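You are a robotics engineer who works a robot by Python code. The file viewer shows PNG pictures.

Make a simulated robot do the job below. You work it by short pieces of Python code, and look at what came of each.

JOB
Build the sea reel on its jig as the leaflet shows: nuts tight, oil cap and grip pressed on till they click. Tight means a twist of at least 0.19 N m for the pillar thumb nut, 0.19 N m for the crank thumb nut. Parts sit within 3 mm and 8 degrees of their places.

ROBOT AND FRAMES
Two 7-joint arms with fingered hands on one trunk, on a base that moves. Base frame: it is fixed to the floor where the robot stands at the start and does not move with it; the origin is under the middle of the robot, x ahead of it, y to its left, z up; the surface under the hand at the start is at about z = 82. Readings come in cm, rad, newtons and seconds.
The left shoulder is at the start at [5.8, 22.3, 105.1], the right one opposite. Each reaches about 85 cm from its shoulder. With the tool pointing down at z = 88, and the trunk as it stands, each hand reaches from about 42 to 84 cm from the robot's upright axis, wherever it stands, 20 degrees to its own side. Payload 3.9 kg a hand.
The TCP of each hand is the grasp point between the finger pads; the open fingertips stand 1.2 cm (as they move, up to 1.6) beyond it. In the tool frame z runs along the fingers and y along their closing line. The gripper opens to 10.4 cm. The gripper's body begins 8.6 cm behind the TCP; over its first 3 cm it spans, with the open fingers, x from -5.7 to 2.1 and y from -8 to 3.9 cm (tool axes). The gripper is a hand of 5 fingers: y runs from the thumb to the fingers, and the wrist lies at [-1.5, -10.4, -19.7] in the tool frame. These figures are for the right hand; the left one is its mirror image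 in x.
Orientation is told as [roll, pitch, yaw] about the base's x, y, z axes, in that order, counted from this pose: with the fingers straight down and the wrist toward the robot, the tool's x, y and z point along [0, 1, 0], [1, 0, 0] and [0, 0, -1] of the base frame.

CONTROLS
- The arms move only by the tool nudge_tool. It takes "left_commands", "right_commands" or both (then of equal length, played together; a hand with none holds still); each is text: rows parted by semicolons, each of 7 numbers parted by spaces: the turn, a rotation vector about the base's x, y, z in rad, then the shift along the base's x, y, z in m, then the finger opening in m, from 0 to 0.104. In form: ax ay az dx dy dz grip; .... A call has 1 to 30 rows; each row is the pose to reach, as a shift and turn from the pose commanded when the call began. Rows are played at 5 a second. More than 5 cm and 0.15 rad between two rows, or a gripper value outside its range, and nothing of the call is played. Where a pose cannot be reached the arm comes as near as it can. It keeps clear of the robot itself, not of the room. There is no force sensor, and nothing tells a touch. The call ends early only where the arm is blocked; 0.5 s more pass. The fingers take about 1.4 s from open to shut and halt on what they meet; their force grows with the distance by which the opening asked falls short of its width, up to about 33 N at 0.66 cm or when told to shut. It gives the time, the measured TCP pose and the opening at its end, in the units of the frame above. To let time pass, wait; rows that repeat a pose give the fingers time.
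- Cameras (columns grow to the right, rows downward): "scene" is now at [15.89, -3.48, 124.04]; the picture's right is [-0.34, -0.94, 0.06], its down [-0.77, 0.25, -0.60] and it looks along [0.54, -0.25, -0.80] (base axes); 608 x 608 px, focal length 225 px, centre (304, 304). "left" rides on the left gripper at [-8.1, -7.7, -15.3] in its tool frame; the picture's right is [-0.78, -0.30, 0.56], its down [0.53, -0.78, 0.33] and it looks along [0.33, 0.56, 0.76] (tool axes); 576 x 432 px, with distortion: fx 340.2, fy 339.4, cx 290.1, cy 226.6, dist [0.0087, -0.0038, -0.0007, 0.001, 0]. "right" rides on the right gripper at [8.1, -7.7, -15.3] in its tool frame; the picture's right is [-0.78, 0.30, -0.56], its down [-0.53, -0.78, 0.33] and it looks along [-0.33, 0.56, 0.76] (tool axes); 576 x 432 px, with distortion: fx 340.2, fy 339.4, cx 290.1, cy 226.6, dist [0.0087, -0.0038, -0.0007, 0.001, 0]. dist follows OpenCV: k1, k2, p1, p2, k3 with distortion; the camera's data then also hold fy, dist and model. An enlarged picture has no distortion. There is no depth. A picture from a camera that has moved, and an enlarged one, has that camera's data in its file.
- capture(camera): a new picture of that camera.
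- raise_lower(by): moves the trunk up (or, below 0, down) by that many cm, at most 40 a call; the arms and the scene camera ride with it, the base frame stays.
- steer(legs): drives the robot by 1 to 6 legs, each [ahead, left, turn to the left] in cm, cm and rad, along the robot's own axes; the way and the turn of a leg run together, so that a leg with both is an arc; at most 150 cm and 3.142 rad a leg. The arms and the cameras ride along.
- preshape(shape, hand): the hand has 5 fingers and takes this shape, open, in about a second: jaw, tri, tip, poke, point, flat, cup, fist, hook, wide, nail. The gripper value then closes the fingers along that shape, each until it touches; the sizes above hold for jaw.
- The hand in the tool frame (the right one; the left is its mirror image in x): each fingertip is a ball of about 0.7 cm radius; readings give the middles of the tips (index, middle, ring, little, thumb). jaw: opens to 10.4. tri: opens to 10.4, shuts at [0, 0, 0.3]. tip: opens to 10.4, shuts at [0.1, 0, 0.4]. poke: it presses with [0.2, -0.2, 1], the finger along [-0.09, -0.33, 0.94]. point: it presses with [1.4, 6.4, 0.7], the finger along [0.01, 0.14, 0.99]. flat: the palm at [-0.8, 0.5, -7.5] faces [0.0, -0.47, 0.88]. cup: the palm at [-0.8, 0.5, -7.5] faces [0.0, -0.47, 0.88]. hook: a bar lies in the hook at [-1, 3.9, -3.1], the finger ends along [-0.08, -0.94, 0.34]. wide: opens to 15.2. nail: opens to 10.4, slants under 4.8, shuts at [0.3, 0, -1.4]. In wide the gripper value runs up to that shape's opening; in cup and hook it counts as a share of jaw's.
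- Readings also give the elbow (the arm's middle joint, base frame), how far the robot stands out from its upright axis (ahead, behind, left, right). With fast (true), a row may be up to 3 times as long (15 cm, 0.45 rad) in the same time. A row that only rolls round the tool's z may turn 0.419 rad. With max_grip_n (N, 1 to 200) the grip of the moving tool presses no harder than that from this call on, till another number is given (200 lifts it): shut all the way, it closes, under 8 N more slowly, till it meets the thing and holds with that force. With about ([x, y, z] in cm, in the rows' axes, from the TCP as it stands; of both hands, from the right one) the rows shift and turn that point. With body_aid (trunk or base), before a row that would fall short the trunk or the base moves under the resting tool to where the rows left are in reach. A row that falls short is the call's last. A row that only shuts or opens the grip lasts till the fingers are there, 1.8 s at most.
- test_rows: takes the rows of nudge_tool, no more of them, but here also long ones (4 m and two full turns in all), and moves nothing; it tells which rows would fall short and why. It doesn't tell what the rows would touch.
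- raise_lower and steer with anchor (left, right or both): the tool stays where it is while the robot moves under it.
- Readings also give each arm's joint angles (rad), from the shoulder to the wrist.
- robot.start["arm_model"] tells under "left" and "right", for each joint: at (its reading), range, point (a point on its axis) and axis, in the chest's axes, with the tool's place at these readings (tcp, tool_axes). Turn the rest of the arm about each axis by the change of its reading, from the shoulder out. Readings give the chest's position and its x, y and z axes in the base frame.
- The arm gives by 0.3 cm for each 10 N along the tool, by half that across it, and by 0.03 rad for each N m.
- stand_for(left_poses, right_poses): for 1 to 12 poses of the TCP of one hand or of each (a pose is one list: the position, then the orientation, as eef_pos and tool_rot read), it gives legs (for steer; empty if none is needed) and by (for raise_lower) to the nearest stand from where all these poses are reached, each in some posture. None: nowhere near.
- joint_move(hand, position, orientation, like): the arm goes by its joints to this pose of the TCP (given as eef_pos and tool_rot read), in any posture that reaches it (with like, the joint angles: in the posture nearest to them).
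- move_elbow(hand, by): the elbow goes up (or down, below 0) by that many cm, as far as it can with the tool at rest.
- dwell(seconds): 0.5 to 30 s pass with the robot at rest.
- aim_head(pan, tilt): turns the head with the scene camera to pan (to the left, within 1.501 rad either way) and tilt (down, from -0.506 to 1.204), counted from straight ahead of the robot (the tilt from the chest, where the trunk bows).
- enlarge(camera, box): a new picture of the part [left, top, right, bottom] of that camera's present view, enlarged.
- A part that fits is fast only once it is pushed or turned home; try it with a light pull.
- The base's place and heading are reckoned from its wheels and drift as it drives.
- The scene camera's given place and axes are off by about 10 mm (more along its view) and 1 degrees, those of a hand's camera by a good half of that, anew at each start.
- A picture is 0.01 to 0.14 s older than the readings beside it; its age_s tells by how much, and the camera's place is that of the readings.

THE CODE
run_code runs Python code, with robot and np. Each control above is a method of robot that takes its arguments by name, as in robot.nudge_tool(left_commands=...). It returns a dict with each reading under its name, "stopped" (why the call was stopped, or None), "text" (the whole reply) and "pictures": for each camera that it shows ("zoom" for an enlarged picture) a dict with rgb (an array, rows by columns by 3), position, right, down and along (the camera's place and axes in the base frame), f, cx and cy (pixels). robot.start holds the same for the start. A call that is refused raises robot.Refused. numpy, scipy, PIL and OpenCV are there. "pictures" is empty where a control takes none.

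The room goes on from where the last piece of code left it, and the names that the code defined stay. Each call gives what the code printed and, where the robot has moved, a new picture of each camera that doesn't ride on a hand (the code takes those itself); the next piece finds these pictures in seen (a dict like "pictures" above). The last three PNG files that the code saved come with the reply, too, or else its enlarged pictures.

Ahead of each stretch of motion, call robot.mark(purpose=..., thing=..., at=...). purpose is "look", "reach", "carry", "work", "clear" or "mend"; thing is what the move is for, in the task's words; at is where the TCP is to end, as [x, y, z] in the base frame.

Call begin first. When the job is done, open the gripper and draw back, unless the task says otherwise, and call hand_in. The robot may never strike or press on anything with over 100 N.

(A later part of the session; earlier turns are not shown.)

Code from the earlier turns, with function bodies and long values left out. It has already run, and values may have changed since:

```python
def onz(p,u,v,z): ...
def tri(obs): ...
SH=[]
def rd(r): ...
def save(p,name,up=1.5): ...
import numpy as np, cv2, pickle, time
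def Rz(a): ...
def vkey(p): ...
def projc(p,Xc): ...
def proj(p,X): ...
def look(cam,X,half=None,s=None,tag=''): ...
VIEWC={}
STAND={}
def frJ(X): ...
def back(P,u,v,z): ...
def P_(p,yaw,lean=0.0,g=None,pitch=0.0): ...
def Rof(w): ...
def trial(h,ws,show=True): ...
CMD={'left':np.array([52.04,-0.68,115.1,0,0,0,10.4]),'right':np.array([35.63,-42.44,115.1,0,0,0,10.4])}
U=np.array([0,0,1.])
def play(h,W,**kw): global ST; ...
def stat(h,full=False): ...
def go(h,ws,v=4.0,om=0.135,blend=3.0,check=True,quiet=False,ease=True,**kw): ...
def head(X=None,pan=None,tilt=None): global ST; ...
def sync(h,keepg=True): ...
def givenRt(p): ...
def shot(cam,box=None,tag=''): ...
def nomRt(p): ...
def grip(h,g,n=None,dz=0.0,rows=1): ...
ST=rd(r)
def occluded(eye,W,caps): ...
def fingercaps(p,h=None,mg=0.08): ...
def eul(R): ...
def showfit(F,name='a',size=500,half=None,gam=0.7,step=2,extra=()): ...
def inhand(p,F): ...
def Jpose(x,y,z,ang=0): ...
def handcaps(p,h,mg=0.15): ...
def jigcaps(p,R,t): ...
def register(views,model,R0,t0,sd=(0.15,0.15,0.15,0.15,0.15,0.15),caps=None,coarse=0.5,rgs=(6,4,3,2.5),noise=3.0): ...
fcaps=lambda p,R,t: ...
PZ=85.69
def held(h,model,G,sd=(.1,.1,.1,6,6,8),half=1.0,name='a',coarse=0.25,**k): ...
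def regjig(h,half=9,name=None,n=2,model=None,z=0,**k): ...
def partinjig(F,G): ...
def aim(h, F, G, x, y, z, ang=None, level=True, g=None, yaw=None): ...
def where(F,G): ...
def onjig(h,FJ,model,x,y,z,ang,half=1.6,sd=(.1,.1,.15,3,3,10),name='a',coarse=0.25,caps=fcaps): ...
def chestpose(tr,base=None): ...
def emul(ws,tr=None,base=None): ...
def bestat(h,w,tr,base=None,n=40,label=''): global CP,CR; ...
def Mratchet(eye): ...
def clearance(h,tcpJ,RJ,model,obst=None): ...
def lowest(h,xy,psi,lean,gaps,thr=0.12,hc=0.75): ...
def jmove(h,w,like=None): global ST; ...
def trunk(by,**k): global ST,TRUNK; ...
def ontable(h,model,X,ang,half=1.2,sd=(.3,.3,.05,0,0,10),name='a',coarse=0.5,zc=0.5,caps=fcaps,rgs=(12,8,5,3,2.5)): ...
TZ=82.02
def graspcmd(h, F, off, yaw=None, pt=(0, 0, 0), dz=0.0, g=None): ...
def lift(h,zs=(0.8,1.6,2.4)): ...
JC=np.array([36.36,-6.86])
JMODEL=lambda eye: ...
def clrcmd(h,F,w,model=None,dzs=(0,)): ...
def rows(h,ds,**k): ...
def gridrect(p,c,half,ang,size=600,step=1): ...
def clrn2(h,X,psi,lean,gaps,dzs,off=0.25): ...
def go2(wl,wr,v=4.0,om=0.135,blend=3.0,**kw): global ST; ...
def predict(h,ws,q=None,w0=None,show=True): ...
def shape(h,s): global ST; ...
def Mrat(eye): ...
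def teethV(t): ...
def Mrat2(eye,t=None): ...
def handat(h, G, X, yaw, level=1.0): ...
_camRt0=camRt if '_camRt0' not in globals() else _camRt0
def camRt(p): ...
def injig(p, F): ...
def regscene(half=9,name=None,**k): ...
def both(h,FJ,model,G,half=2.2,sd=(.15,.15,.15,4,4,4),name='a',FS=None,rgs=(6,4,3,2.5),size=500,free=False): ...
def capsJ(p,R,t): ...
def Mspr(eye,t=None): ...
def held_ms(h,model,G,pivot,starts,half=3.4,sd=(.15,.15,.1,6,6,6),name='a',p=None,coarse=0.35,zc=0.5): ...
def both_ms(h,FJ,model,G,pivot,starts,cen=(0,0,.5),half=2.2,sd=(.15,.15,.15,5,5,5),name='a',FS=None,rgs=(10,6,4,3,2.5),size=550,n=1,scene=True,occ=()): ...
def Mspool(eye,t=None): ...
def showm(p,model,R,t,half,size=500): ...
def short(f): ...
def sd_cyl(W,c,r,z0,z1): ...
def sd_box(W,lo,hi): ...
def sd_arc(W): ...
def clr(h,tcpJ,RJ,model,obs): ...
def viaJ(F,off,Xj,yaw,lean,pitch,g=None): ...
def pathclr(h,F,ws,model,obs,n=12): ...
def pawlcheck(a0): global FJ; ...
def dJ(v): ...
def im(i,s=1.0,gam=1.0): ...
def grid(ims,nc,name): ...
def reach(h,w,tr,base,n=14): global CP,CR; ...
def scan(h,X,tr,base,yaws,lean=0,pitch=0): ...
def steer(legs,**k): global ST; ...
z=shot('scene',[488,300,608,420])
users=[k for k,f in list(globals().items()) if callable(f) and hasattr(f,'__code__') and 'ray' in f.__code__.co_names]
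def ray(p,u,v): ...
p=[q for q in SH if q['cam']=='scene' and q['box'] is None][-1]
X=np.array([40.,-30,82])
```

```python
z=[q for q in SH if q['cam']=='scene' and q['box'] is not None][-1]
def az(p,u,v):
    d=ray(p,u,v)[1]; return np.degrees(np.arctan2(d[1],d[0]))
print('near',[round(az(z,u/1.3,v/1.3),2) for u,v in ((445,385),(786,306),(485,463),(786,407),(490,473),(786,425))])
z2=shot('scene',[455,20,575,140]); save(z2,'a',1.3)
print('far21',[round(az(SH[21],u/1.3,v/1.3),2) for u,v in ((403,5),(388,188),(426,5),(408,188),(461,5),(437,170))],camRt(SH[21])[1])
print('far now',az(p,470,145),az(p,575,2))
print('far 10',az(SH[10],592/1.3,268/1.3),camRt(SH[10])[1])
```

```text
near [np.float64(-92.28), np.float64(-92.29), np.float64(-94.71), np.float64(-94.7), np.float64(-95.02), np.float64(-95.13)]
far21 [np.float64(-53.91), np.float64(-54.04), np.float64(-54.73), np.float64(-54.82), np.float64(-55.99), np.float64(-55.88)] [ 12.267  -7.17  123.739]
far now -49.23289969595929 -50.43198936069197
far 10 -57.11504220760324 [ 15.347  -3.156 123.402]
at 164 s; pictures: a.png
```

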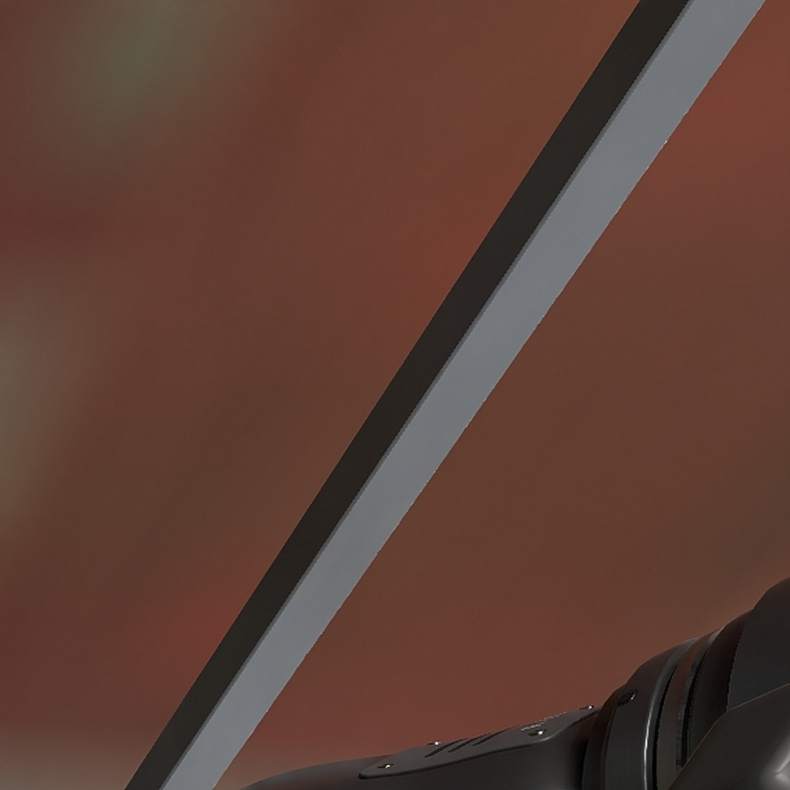

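```python
robot.mark(purpose='look',thing='spool and the pole beside my elbow',at=[float(x) for x in CMD['right'][:3]])
head(pan=-1.15,tilt=0.55)
p=shot('scene'); save(p,'a',1.5)
z=look('scene',[5,-73,107],half=14); save(z,'b',1.3)
print(camRt(p)[1],ST['right_elbow'],ST['chest position'])
```

```text
[  5.991 -23.297 129.974] [3.18, -69.1, 108.81] [-2.93, -14.2, 109.08]
at 166 s; pictures: scene, a.png, b.png
```

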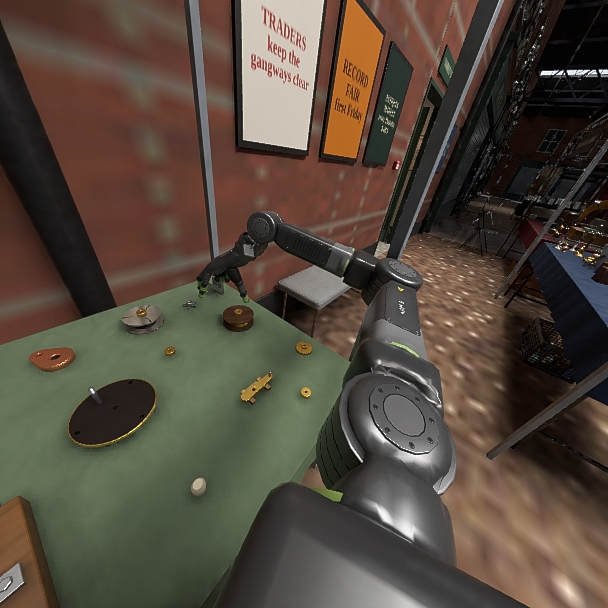

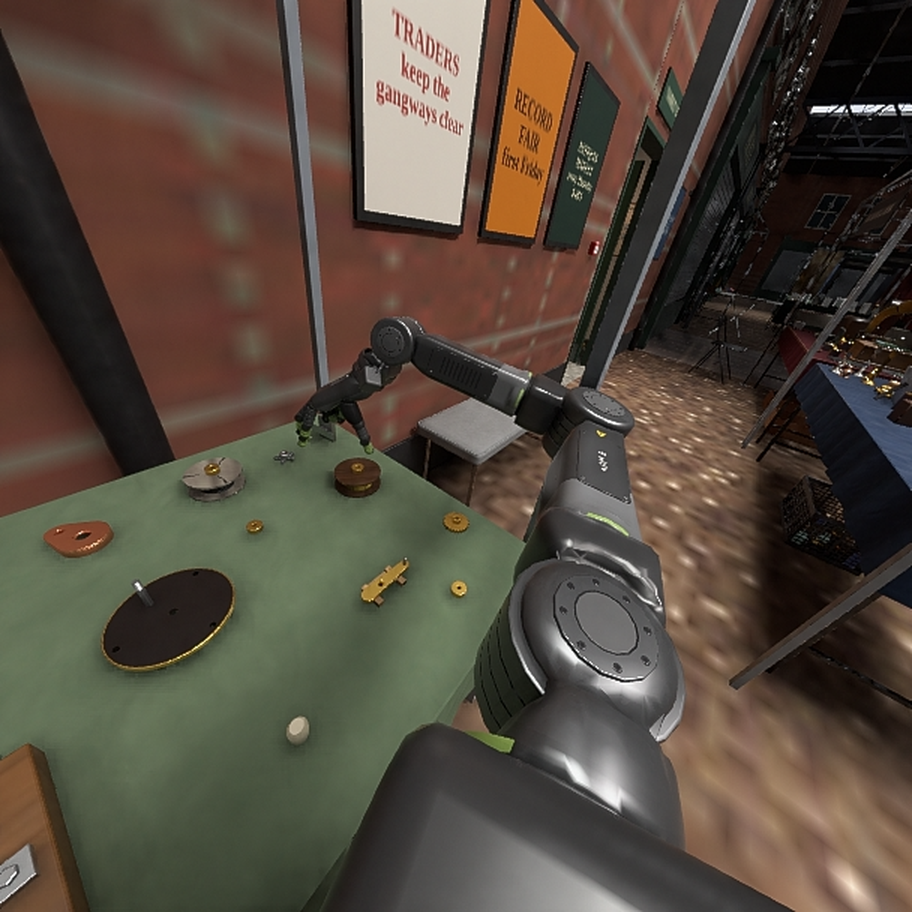

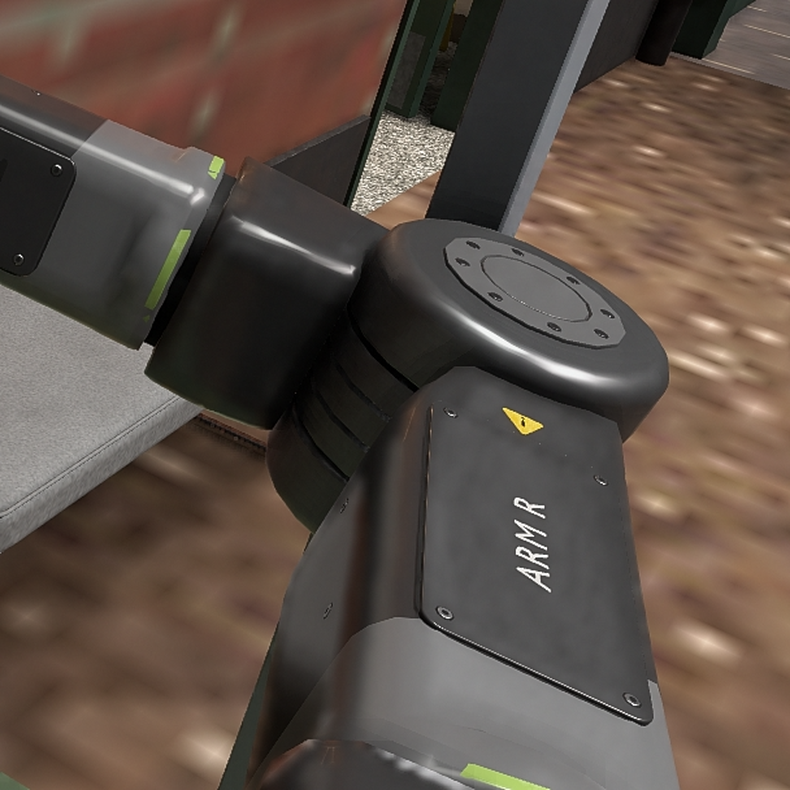

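```python
z=SH[-1]
def edgesaz(z,row,us):
    g=z['rgb'].astype(float).mean(2); out=[]
    for u in us:
        u=int(u); s=np.abs(np.gradient(g[row-1:row+2].mean(0)))[u-6:u+7]; k=s.argmax(); w=s[max(k-1,0):k+2]; uu=u-6+(w*np.arange(max(k-1,0),max(k-1,0)+len(w))).sum()/w.sum()
        out.append(az(z,uu,row))
    return np.round(out,2)
for v,us in ((20,(495,580,600)),(100,(467,545,564)),(200,(433,508,524))):
    print(edgesaz(z,int(v/1.3),np.array(us)/1.3))
c1=np.array([8.5,-16.0]); c2=camRt(z)[1][:2]; print(c2, camRt([q for q in SH if q['cam']=='scene' and q['box']==[488,300,608,420]][-1])[1])
```

```text
[-89.82 -92.48 -93.15]
[-89.83 -92.48 -93.14]
[-89.83 -92.48 -93.13]
[  5.991 -23.297] [  8.49  -15.958 125.923]
at 166 s; pictures: none, as the robot has not moved
```

```python
POLE=np.array([5.0,-77.0])
def poleclr(o):
    best=(99,)
    for e,q,ok,wr in o:
        a=e[:2]; b=wr[:2]; s=np.clip((POLE-a)@(b-a)/((b-a)@(b-a)),0,1); d=np.linalg.norm(a+s*(b-a)-POLE)
        if d<best[0]: best=(round(float(d),1),e.round(0))
    return best
Fs=ontable('right',Mspool,[42.2,-68.9,TZ],0,half=6,sd=(0.5,0.5,0.05,0,0,0),name='a',coarse=0.8,zc=2,caps=fcaps)
F2=ontable('scene',Mspool,[42.2,-68.9,TZ],0,half=6,sd=(0.5,0.5,0.05,0,0,0),name='b',coarse=0.8,zc=2)
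for y in (35,50,65):
    ws=[P_([42.2,-68.9,90],y,0,4.6)]
    trial('right',ws); o=predict('right',ws); print(poleclr(o))
for lean in (0,8,15,22):
    ws=[P_([50,-68,98],-20,0),P_([59,-79,92],-97,lean),P_([59,-79,87],-97,lean)]
    print(lean,end=' '); trial('right',ws); o=predict('right',ws); print(poleclr(o))
```

```text
t [ 42.18 -68.92  82.05] rpy [0. 0. 0.] q (0.26, 240, 274) sd [0.01 0.01 0.03 0.   0.   0.  ]
tool [ 42.47 -63.65  94.59] part in tool [-4.8  -2.08 12.56] shot 311
Traceback (most recent call last):
  File "code141", line 9, in <module>
    F2=ontable('scene',Mspool,[42.2,-68.9,TZ],0,half=6,sd=(0.5,0.5,0.05,0,0,0),name='b',coarse=0.8,zc=2)
  File "code79", line 6, in ontable
    p=look(h,np.array(X)+zc*U,half=half);F=register(p,model,Rz(np.radians(ang)),X,sd,caps=caps,coarse=coarse,rgs=rgs);F['ts']=showfit(F,name);F['cmd']=CMD[h].copy() if h in CMD else None
                                           ~~~~~~~~^^^^^^^^^^^^^^^^^^^^^^^^^^^^^^^^^^^^^^^^^^^^^^^^^^^^^^^^^^^^^^^^^^
KeyError: 'scene_fingertips'
at 166 s; pictures: a.png
```

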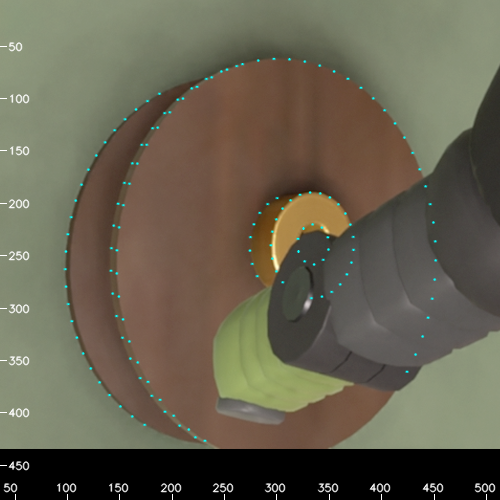

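```python
nocaps=lambda *a:[]
print(short(fcaps)[:400]); print(short(occluded)[:500]); print(short(jigcaps)[:900]); print(short(fingercaps)[:900])
for y in (35,50,65):
    ws=[P_([42.2,-68.9,90],y,0,4.6)]
    trial('right',ws); o=predict('right',ws); print(poleclr(o))
for lean in (0,8,15,22):
    ws=[P_([50,-68,98],-20,0),P_([59,-79,92],-97,lean),P_([59,-79,87],-97,lean)]
    print(lean,end=' '); trial('right',ws); o=predict('right',ws); print(poleclr(o))
```

```text
fingercaps + NULL p call1 RET;
np .zeros + NULL|self len + NULL W call1 bool call2 =>m, W; eye - =>D; np .linalg .norm + NULL|self D 1 ('axis',) call_kw =>L, D; L None None : None L2 [] / =>D; caps get_iter for_iter unpack_sequence =>a, b; =>r; np .linspace + NULL|self 0 1 max + NULL 1 int + NULL np .linalg .norm + NULL|self np .array + NULL|self b call1 a - call1 0.25 / call1 1 + call2 call3 get_iter for_iter =>t; np .array + NULL|self a call1 1 t - * np .array + NULL|self b call1 t * + eye - =>c, D; c @ =>s, c; c @ s, s * -
jigpins + NULL JT call1 .items + NULL|self call0 get_iter n x y r h swap L0 swap get_iter for_iter unpack_sequence =>n; unpack_sequence =>x, y; =>r, h; np .array + NULL|self x, y 0 L3 call1 R .T @ t + np .array + NULL|self x, y h, n None 2 binary_slice 'st' bool(==) if_false 1.1 jump_forward 0 + L3 call1 R .T @ t + r 0.04 - L3 list_append jump_backward end_for pop_top =>C; =>r; =>y; =>x; =>n; =>h; C EXTRAOCC get_iter a b r swap L0 swap get_iter for_iter unpack_sequence =>a, b; =>r; np .array + NULL|self a call1 R .T @ t + np .array + NULL|self b call1 R .T @ t + r L3 list_append jump_backward end_for pop_top swap =>r; =>b; =>a; += =>C; ('left', 'right') get_iter for_iter =>h; np .linalg .norm + NULL|self np .array + NULL|self p 'st' [] h '_eef_pos' + [] call1 t - call1 25 bool(<) if_true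 jump_backward C handcaps + NULL p, h call2 += =>C; jump_backward end_for pop_top C RET; swap pop_top 
h copy to_bool if_true pop_top p 'cam' [] =>h; p 'st' [] =>st; np .array + NULL|self st h '_fingertips' + [] call1 =>T; st h '_shape' + [] 'nail' == =>nail; L0 =>C; st h '_shape' + [] ('tip', 'nail') contains_op if_false 0 L1 jump_forward st h '_shape' + [] 'tri' bool(==) if_false 0 1 L2 jump_forward L0 (0, 1, 2, 3) list_extend =>js; js get_iter for_iter =>j, C; .append + NULL|self T, j [] T, j [] nail to_bool if_false L0 (0, 1.5, -0.7) list_extend jump_forward L0 (0, 1.4, -2.5) list_extend + 0.72 mg + L3 call1 pop_top jump_backward end_for pop_top C .append + NULL|self T 4 [] T 4 [] nail to_bool if_false L0 (0, -2.2, -0.8) list_extend jump_forward L0 (0, -1.05, -1.95) list_extend + 0.85 mg + L3 call1 pop_top C .append + NULL|self C -1 [] 1 [] C -1 [] 1 [] L0 (0, -0.5, -3.2) list_extend + 0.95 mg + L3 call1 pop_top p 'cam' [] h bool(==) if_false p L1 <fn> make_function set_function_attri
every row is in reach 
right ok True lowest elbow [  5. -69. 109.] end q [ 1.7   1.5  -1.54  1.33  2.05 -1.16 -0.88] end elbow [  5. -69. 109.]
(7.8, array([  4., -69., 109.]))
every row is in reach 
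right ok True lowest elbow [  8. -68. 109.] end q [ 1.69  1.42 -1.53  1.17  2.15 -1.34 -1.19] end elbow [  8. -68. 109.]
(7.9, array([  4., -69., 109.]))
every row is in reach 
right ok True lowest elbow [ 11. -67. 109.] end q [ 1.68  1.31 -1.52  0.99  2.19 -1.53 -1.46] end elbow [ 11. -67. 109.]
(7.9, array([  4., -69., 109.]))
0 right hand would fall short: row 15, 16, 17 (row 15: the arm is stretched; short by 0.7 cm and 0.052 rad; the last pose is in reach with the trunk moved by -10.0 cm; with body_aid the robot looks for a place from which the rows are in reach) (of 17)
right ok False lowest elbow [ 30. -51. 107.] end q [ 1.65  0.54 -1.65  0.07  1.04 -1.31  1.32] end elbow [ 30. -51. 107.]
(8.0, array([  4., -69., 109.]))
8 every row is in reach 
right ok False lowest elbow [ 28. -54. 107.] end q [ 1.65  0.64 -1.58  0.24  0.98 -1.26  1.46] end elbow [ 28. -54. 107.]
(8.0, array([  4., -69., 109.]))
15 every row is in reach 
right ok True lowest elbow [ 25. -59. 107.] end q [ 1.63  0.81 -1.55  0.56  0.92 -1.25  1.66] end elbow [ 25. -59. 107.]
(8.0, array([  4., -69., 109.]))
22 every row is in reach 
right ok True lowest elbow [ 22. -61. 107.] end q [ 1.61  0.93 -1.56  0.79  0.88 -1.2   1.85] end elbow [ 22. -61. 107.]
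(8.0, array([  4., -69., 109.]))
at 166 s; pictures: scene
```

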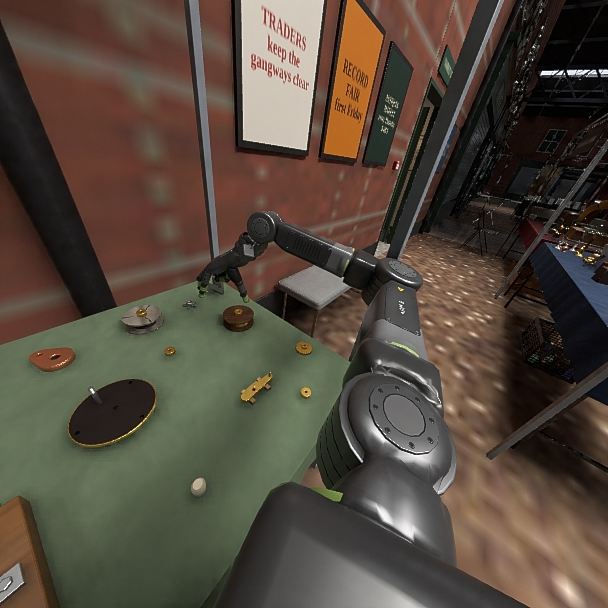

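```python
ws=[P_([43.6,-66.3,93],42,0,7),P_([42.2,-68.9,89.3],60,0,4.6)]
o=predict('right',ws); print(poleclr(o),[x[0].round() for x in o])
robot.mark(purpose='reach',thing='spool',at=[42.2,-68.9,89.3])
go('right',ws,v=2.5,om=0.12,blend=3)
Fs=ontable('right',Mspool,[42.2,-68.9,TZ],0,half=6,sd=(0.5,0.5,0.1,0.3,0.3,0),name='a',coarse=0.8,zc=2,caps=fcaps)
save(shot('right'),'b',1.6)
save(look('scene',[42.2,-68.9,87],half=9),'c',1.2)
```

```text
right ok True lowest elbow [ 10. -68. 109.] end q [ 1.66  1.35 -1.52  1.05  2.19 -1.45 -1.38] end elbow [ 10. -68. 109.]
(8.0, array([  4., -69., 109.])) [array([  4., -69., 109.]), array([  5., -69., 109.]), array([  6., -69., 109.]), array([  7., -69., 109.]), array([  7., -68., 109.]), array([  8., -68., 109.]), array([  9., -68., 109.]), array([ 10., -68., 109.])]
right t 167.6 at [ 41.98 -68.9   89.44  60.22  -0.11  -0.06   4.75] err [-0.22  0.    0.14  0.22 -0.11 -0.06] q [ 1.63  1.37 -1.47  1.08  2.17 -1.46 -1.36] elbow [ 10. -68. 108.]
   tips [[0.89, 3.0, 0.37], [-0.87, 3.05, 0.42], [-2.52, -0.65, -5.45], [-3.62, -0.74, -6.19], [-0.03, -3.18, 0.38]] chest [-2.9, -14.22, 109.09]
t [ 42.06 -68.88  82.07] rpy [-0.  0. -0.] q (0.25, 288, 289) sd [0.02 0.01 0.03 0.21 0.18 0.  ]
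tool [ 42.07 -68.9   89.34] part in tool [0.03 0.01 7.27] shot 313
at 168 s; pictures: scene, a.png, b.png, c.png
```

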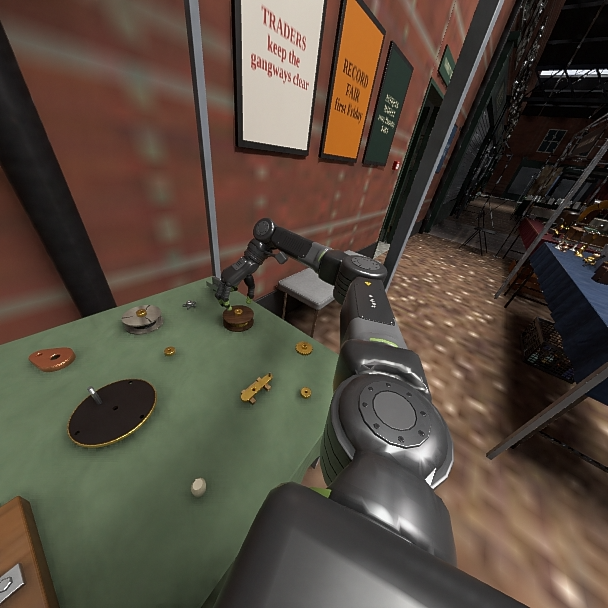

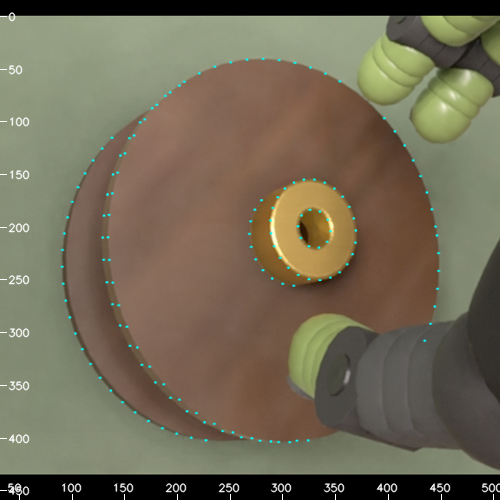

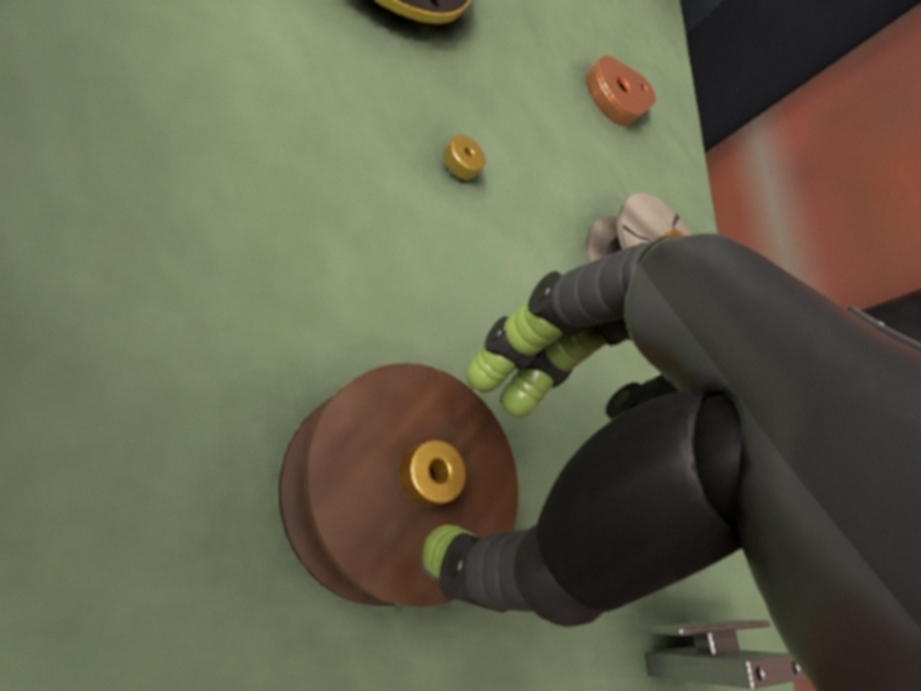

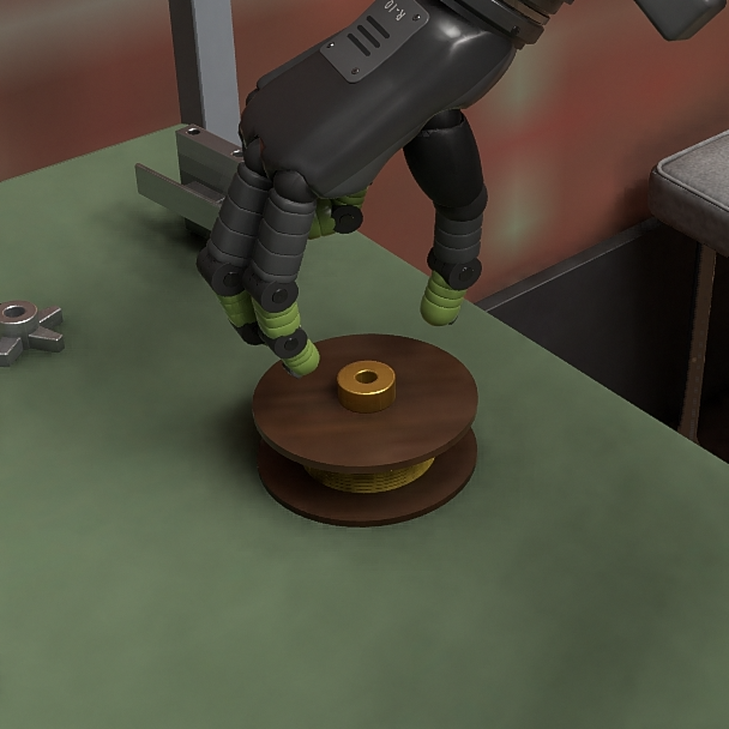

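```python
robot.mark(purpose='reach',thing='spool',at=[42.2,-68.9,86.5])
rows('right',[(0,0,-1.0,None,4.2),(0,0,-1.9,None,3.8),(0,0,-2.5,None,3.5),(0,0,-2.82,None,3.4)])
Fs=ontable('right',Mspool,[42.1,-68.9,TZ],0,half=6,sd=(0.3,0.3,0.1,0.3,0.3,0),name='a',coarse=0.4,zc=2,caps=fcaps)
print(ST['right_fingertips'])
save(look('scene',[42.2,-68.9,86],half=5),'c',1.2)
```

```text
right t 168.9 at [ 42.24 -68.81  86.51  60.05  -0.11  -0.11   3.43] err [ 0.04  0.09  0.03  0.05 -0.11 -0.11] q [ 1.56  1.36 -1.48  1.08  2.2  -1.4  -1.41] elbow [ 10. -68. 108.]
t [ 42.11 -68.86  82.03] rpy [ 0.  -0.1 -0. ] q (0.25, 265, 275) sd [0.02 0.01 0.03 0.22 0.19 0.  ]
tool [ 42.19 -68.86  86.43] part in tool [ 0.07 -0.04  4.4 ] shot 316
[[0.89, 2.36, 0.34], [-0.81, 2.28, 0.37], [-2.52, -0.65, -5.45], [-3.62, -0.74, -6.19], [0.03, -2.49, 0.24]]
at 169 s; pictures: scene, a.png, c.png
```

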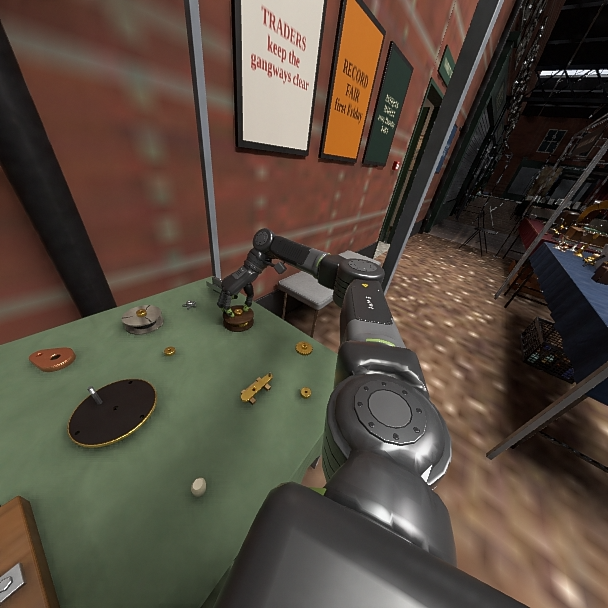

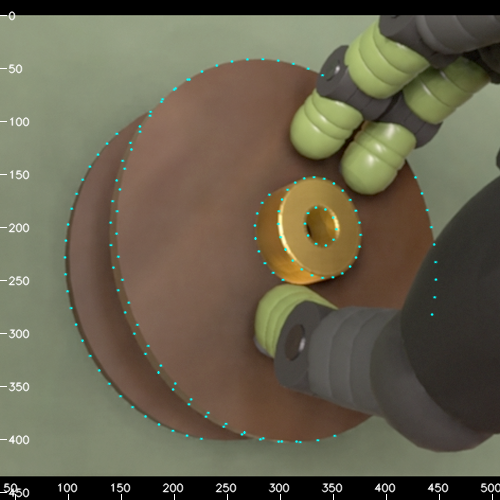

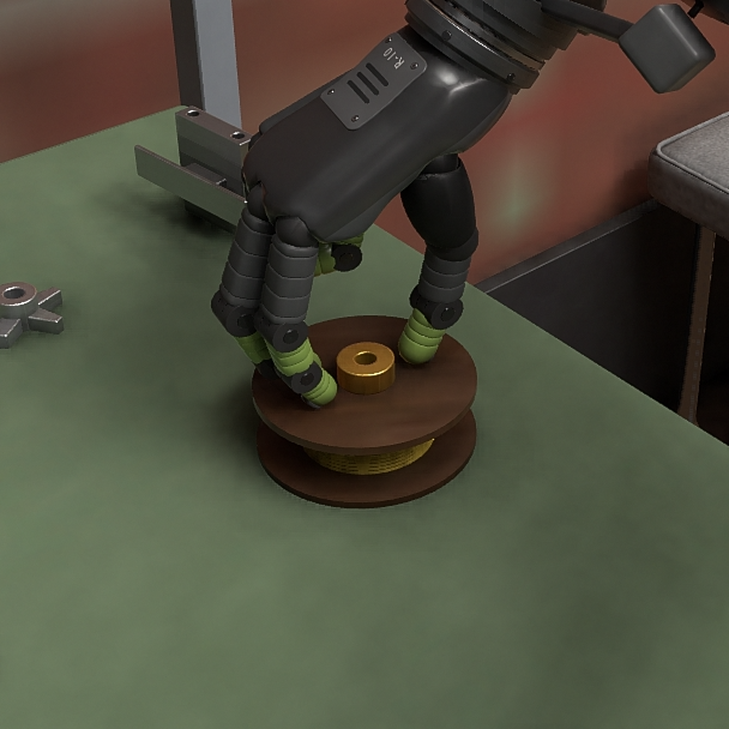

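```python
G=inhand(Fs['views'][0],Fs)
grip('right',0,16)
robot.mark(purpose='carry',thing='spool',at=[42.2,-68.9,89])
lift('right')
Gs,F,ts=held('right',Mspool,G,sd=(0.2,0.2,0.2,5,5,0),half=6,coarse=0.4)
print(eul(Rof(CMD['right'])@Gs[0]),ST['right_fingertips'])
save(look('scene',[42.2,-68.9,87],half=6),'c',1.2)
```

```text
right t 169.6 at [ 42.04 -68.87  86.61  60.05  -0.11   0.     2.06] err [-0.16  0.03  0.13  0.05 -0.11  0.  ] q [ 1.57  1.36 -1.48  1.08  2.2  -1.4  -1.41] elbow [ 10. -68. 108.]
   tips [[0.91, 1.59, 0.45], [-0.86, 1.6, 0.45], [-2.52, -0.65, -5.45], [-3.62, -0.74, -6.19], [0.02, -2.08, 0.31]] chest [-2.95, -14.2, 109.09]
right t 170.7 at [ 42.22 -68.86  88.91  60.05  -0.11  -0.11   1.3 ] err [ 0.02  0.04  0.03  0.05 -0.11 -0.11] q [ 1.61  1.36 -1.45  1.08  2.17 -1.45 -1.37] elbow [ 10. -68. 108.]
   tips [[0.96, 1.31, 0.38], [-0.99, 1.39, 0.39], [-2.48, -0.69, -6.13], [-3.54, -0.77, -6.72], [-0.03, -1.71, 0.27]] chest [-2.88, -14.24, 109.08]
t [ 42.27 -69.13  84.32] rpy [-2.9 -1.1  0.1] q (0.29, 239, 245) sd [0.02 0.02 0.03 0.34 0.25 0.  ]
in hand [-0.16 -0.14  4.52] turned by [ 1.9 -2.4 -0. ] shot 318
[-2.82  -1.    -0.017] [[0.96, 1.31, 0.38], [-0.99, 1.39, 0.39], [-2.48, -0.69, -6.13], [-3.54, -0.77, -6.72], [-0.03, -1.71, 0.27]]
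at 171 s; pictures: scene, a.png, c.png
```

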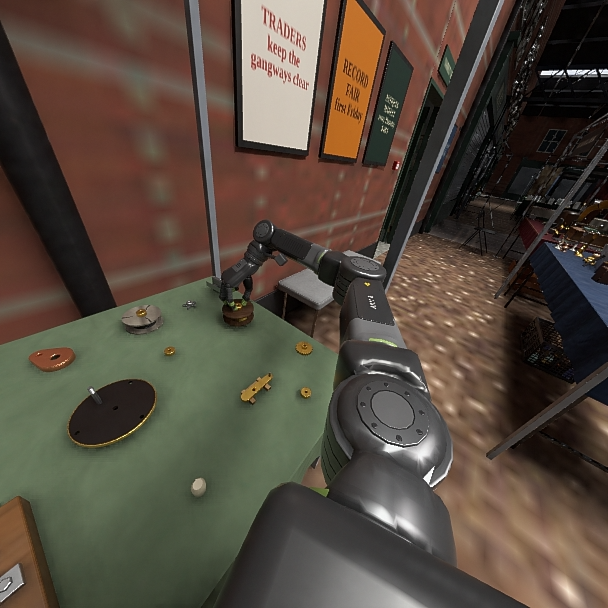

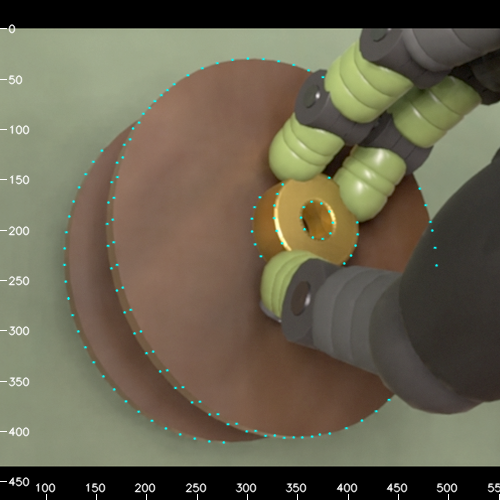

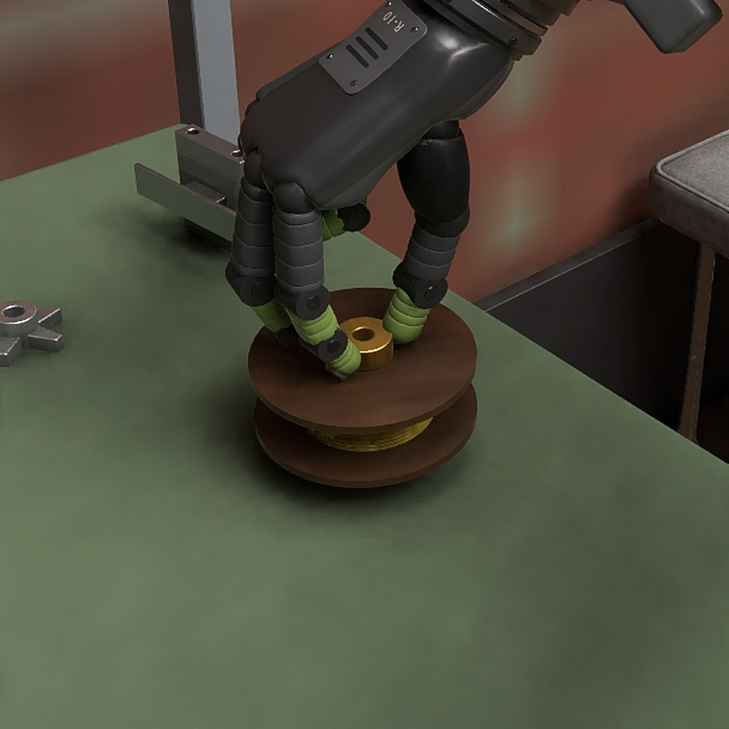

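```python
ST=rd(robot.dwell(seconds=1.0))
Gs2,F,ts=held('right',Mspool,Gs,sd=(0.2,0.2,0.2,5,5,0),half=6,coarse=0.2)
print(ST['right_fingertips'],ST['right_finger_gap'])
J3=np.r_[JC,PZ]
Rp,tp=Jpose(0,0,10.3,0)
for y in (70,85,100):
    w=handat('right',Gs2,frJ([0,0,PZ+10.3]),y)
    ws=[P_([45,-60,95.5],62,0),P_([46,-35,101.5],(60+y)/2,0),w+np.array([0,0,0.8,0,0,0,0]),w]
    print(w.round(2)); trial('right',ws); o=predict('right',ws); print(poleclr(o))
```

```text
t [ 42.27 -69.18  84.31] rpy [-2.8 -1.3  0. ] q (0.28, 237, 244) sd [0.02 0.02 0.03 0.34 0.25 0.  ]
in hand [-0.2  -0.14  4.53] turned by [-0.2 -0.1  0. ] shot 320
[[0.88, 1.35, 0.43], [-0.99, 1.39, 0.39], [-2.48, -0.49, -6.5], [-3.74, -0.51, -7.08], [-0.03, -1.71, 0.27]] 1.29
[ 36.35  -6.86 100.52  69.96   2.42  -1.79    nan]
every row is in reach 
right ok True lowest elbow [ 10. -68. 108.] end q [ 1.95  0.42 -1.5   1.9   1.68 -1.    0.33] end elbow [ 31. -48. 117.]
(10.4, array([ 10., -68., 108.]))
[ 36.35  -6.86 100.52  84.96   2.42  -1.79    nan]
every row is in reach 
right ok True lowest elbow [ 10. -68. 108.] end q [ 1.9   0.4  -1.46  1.79  1.88 -1.04 -0.07] end elbow [ 31. -47. 115.]
(10.4, array([ 10., -68., 108.]))
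[ 36.35  -6.87 100.52  99.96   2.42  -1.79    nan]
every row is in reach 
right ok True lowest elbow [ 10. -68. 108.] end q [ 1.85  0.35 -1.42  1.67  2.05 -1.15 -0.43] end elbow [ 32. -46. 114.]
(10.4, array([ 10., -68., 108.]))
at 172 s; pictures: scene, a.png
```

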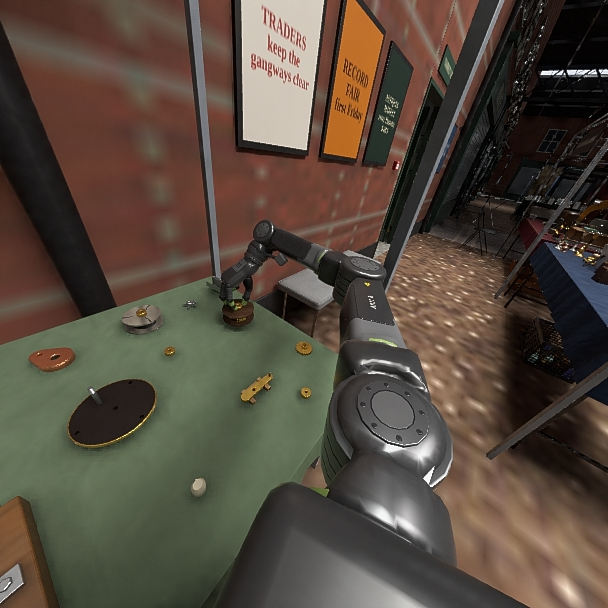

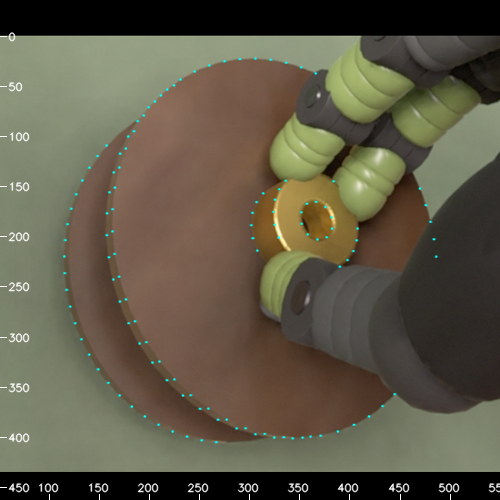

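```python
Gs=Gs2
w=handat('right',Gs,frJ([0,0,PZ+10.0]),90)
ws=[P_([45,-60,95.5],62,0),P_([45,-33,101.3],75,1),w+np.array([0.5,-3,1.2,0,0,0,0]),w]
robot.mark(purpose='carry',thing='spool',at=[float(x) for x in w[:3]])
go('right',ws,v=3.2,blend=4)
head(frJ([0,0,PZ+4]))
def spoolocc(z):  # occluding capsules of the spool, in the jig frame
    return [((r*np.cos(a),r*np.sin(a),z+zz),(r*np.cos(a+0.6),r*np.sin(a+0.6),z+zz),1.1) for r in (1.8,3.7) for zz in (0.3,1.7,3.0) for a in np.arange(0,6.28,0.6)]
EXTRAOCC=spoolocc(10.0)
Gs,F,ts=held('right',Mspool,Gs,sd=(0.2,0.2,0.2,3,3,0),half=6,coarse=0.3)
FJ=regjig('right',name='b'); where(FJ,Gs)
FS=regscene(name='c')
```

```text
right t 177.2 at [ 36.26  -6.81 100.19  89.78   2.46  -2.01   1.31] err [-0.09  0.05 -0.03 -0.18  0.04 -0.22] q [ 1.92  0.4  -1.49  1.77  1.98 -1.02 -0.2 ] elbow [ 31. -47. 116.]
   tips [[0.88, 1.35, 0.43], [-0.97, 1.32, 0.41], [-2.46, -0.44, -6.46], [-3.74, -0.51, -7.08], [-0.03, -1.71, 0.27]] chest [-2.67, -14.04, 108.95]
t [36.33 -6.92 95.57] rpy [ 0.6  0.5 29.8] q (0.28, 239, 246) sd [0.02 0.02 0.03 0.28 0.29 0.  ]
in hand [-0.21 -0.15  4.5 ] turned by [-0.1  0.6  0. ] shot 321
t [36.42 -6.87 85.7 ] rpy [ -0.   -0.1 -13.9] q (0.26, 512, 517) sd [0.01 0.   0.03 0.08 0.1  0.06]
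part in jig [-0.06 -0.08  9.88] [ 0.7  0.6 43.7]
t [36.54 -6.72 85.65] rpy [ -0.  -0. -14.] q (0.25, 597, 605) sd [0.02 0.01 0.04 0.09 0.14 0.07]
at 179 s; pictures: scene, a.png, b.png, c.png
```

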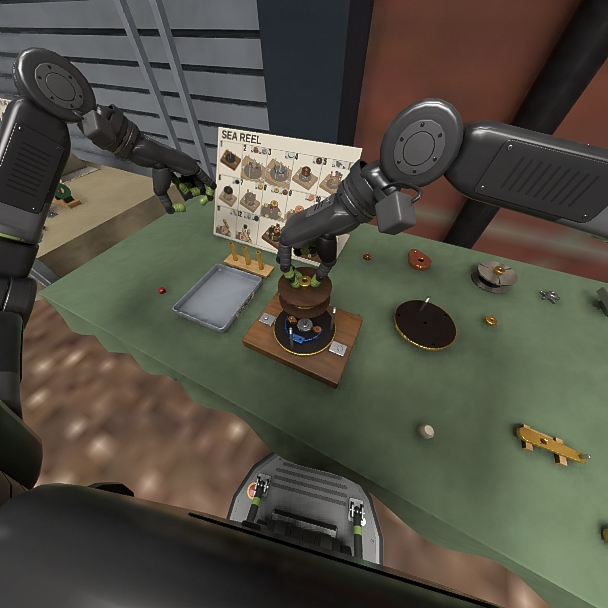

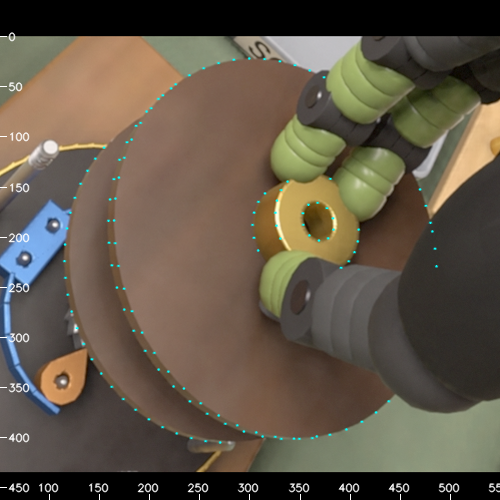

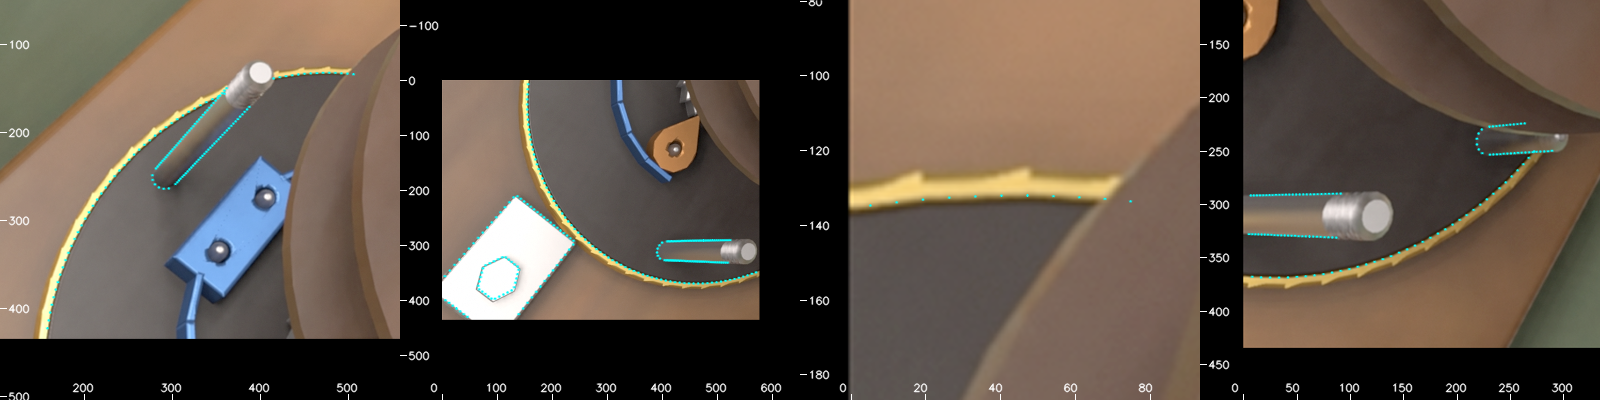

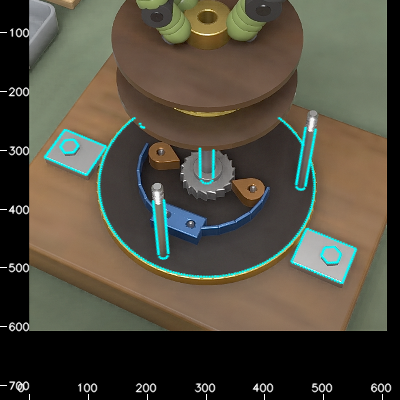

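```python
def scenepart(FS,model,x,y,z,ang,half=6,sd=(0.2,0.2,0.02,2,2,0),name='a',zc=2,coarse=0.3,R=None,cam='scene',caps=None):
    R0_=FS['R']@(Rz(np.radians(ang)) if R is None else R); t=FS['R']@np.array([x,y,z],float)+FS['t']
    p=look(cam,t+zc*U,half=half)
    F=register(p,model,R0_,t,sd,caps=caps or (lambda p,R,t:sum([handcaps(p,h) for h in ('left','right')],[])),coarse=coarse,rgs=(8,5,3,2.5))
    F['ts']=showfit(F,name)
    print(cam,': part in jig',(FS['R'].T@(F['t']-FS['t'])).round(2),eul(FS['R'].T@F['R']).round(1))
    return F
F=scenepart(FS,Mspool,-0.06,-0.08,9.88,0)
```

```text
t [36.46 -6.78 95.53] rpy [ -0.  -0. -14.] q (0.5, 241, 243) sd [0.03 0.03 0.02 0.39 0.35 0.  ]
scene : part in jig [-0.06 -0.08  9.88] [-0.  0.  0.]
at 179 s; pictures: a.png
```

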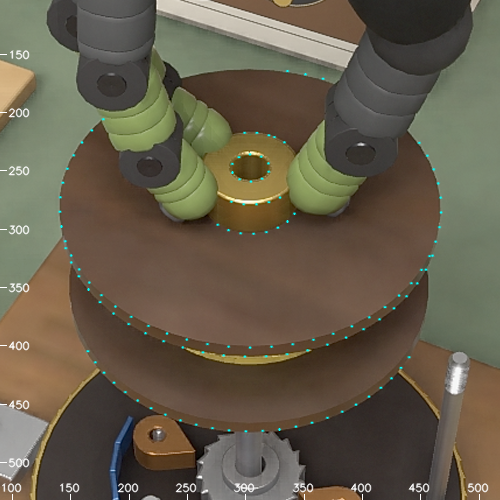

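```python
from scipy.optimize import least_squares as _lsq
def least_squares(fun,x0,**k):
    x0=np.array(x0,float)
    if 'bounds' in k or k.get('method')=='lm': return _lsq(fun,x0,**k)
    r=_lsq(lambda d,*a,**kk:fun(x0+d,*a,**kk),np.zeros_like(x0),**k); r.x=r.x+x0
    return r
F=scenepart(FS,Mspool,-0.06,-0.08,9.88,0)
FJ=regjig('right'); Gs,F,ts=held('right',Mspool,Gs,sd=(0.2,0.2,0.2,3,3,0),half=6,coarse=0.3,name=None); where(FJ,Gs)
print(aim('right',FJ,Gs,0,0,9.88)-CMD['right'])
```

```text
t [36.4  -6.75 95.53] rpy [  0.    0.8 -14. ] q (0.27, 242, 244) sd [0.03 0.02 0.02 0.35 0.28 0.  ]
scene : part in jig [-0.12 -0.07  9.88] [0.1 0.8 0. ]
t [36.42 -6.87 85.7 ] rpy [ -0.   -0.1 -13.9] q (0.26, 510, 517) sd [0.01 0.   0.03 0.08 0.1  0.06]
t [36.33 -6.92 95.57] rpy [ 0.6  0.6 29.8] q (0.27, 239, 246) sd [0.02 0.02 0.03 0.27 0.29 0.  ]
in hand [-0.2  -0.15  4.51] turned by [0. 0. 0.] shot 333
part in jig [-0.06 -0.08  9.87] [ 0.7  0.7 43.7]
[ 0.008  0.081  0.006  0.026 -0.892  0.245    nan]
at 179 s; pictures: a.png
```

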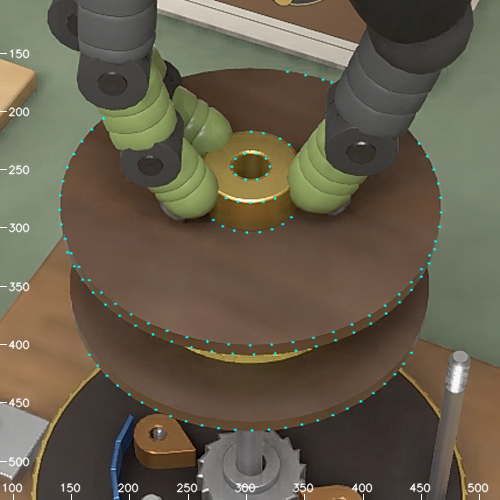

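```python
def seq(h,ws,g=None,**k):
    W=[]
    for w in ws:
        w=np.array(w,float); 
        if np.isnan(w[6]): w[6]=(W[-1] if W else CMD[h])[6]
        W.append(w)
    r=play(h,W,**k); stat(h); return r
robot.mark(purpose='carry',thing='spool',at=[36.4,-6.8,91.4])
seq('right',[aim('right',FJ,Gs,0.03,0,z) for z in (9.5,9.15,8.85,8.55,8.15,7.6)])
EXTRAOCC=spoolocc(7.6)
FJ=regjig('right'); Gs,F,ts=held('right',Mspool,Gs,sd=(0.2,0.2,0.2,3,3,0),half=6,coarse=0.3); where(FJ,Gs)
```

```text
right t 180.6 at [36.27 -6.79 97.95 89.84  1.55 -1.66  1.31] err [-0.12  0.    0.   -0.15  0.02 -0.12] q [ 1.89  0.4  -1.52  1.8   1.92 -0.99 -0.18] elbow [ 31. -47. 115.]
t [36.35 -6.84 85.71] rpy [ -0.   -0.1 -13.9] q (0.26, 497, 498) sd [0.01 0.   0.03 0.08 0.1  0.06]
t [36.35 -6.91 93.41] rpy [-0.3 -0.  29.8] q (0.26, 241, 246) sd [0.02 0.02 0.03 0.26 0.29 0.  ]
in hand [-0.2  -0.15  4.5 ] turned by [0. 0. 0.] shot 338
part in jig [ 0.02 -0.07  7.7 ] [-0.2 -0.  43.7]
at 181 s; pictures: scene, a.png
```

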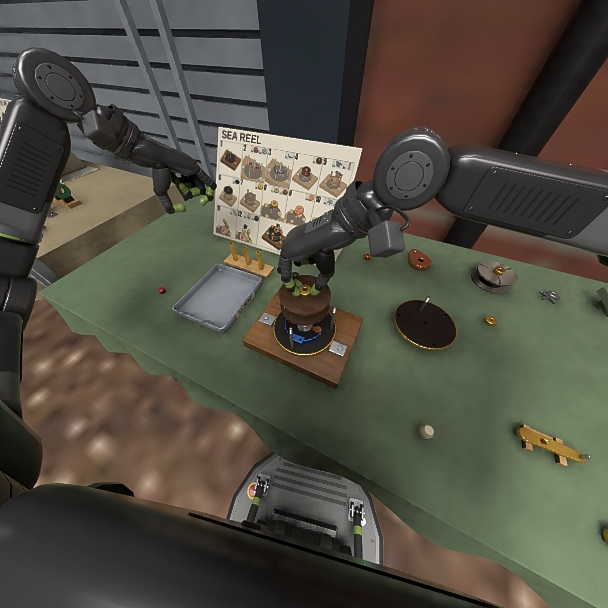

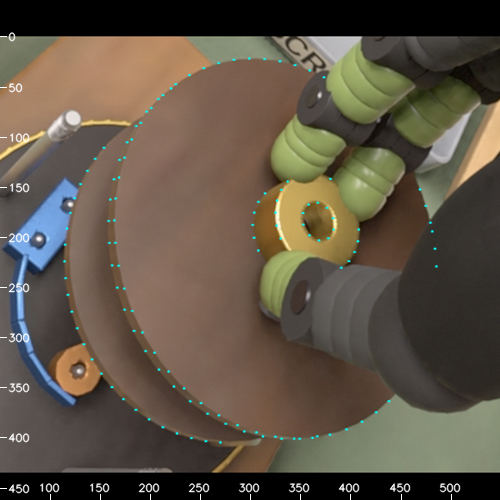

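```python
seq('right',[aim('right',FJ,Gs,0.02,0.0,z) for z in (7.0,5.9,4.7,3.5,2.5,1.9,1.5,1.25)])
EXTRAOCC=spoolocc(1.3)
FJ=regjig('right'); Gs,F,ts=held('right',Mspool,Gs,sd=(0.2,0.2,0.2,3,3,0),half=6,coarse=0.3); where(FJ,Gs)
save(look('scene',frJ([0,0,PZ+4]),half=8),'c',1.3)
```

```text
right t 182.4 at [36.39 -6.9  91.65 89.84  1.55 -1.66  1.31] err [-0.03 -0.16  0.15 -0.15 -0.1   0.07] q [ 1.81  0.4  -1.62  1.83  1.81 -0.88 -0.19] elbow [ 32. -48. 112.]
t [36.39 -6.89 85.72] rpy [ -0.   -0.1 -14. ] q (0.25, 598, 620) sd [0.01 0.   0.02 0.07 0.09 0.05]
t [36.43 -6.92 87.06] rpy [-0.  -0.2 29.9] q (0.35, 233, 246) sd [0.02 0.02 0.03 0.28 0.33 0.  ]
in hand [-0.21 -0.15  4.49] turned by [-0.2  0.  -0. ] shot 343
part in jig [ 0.05 -0.02  1.35] [ 0.  -0.2 43.8]
at 182 s; pictures: scene, a.png, c.png
```

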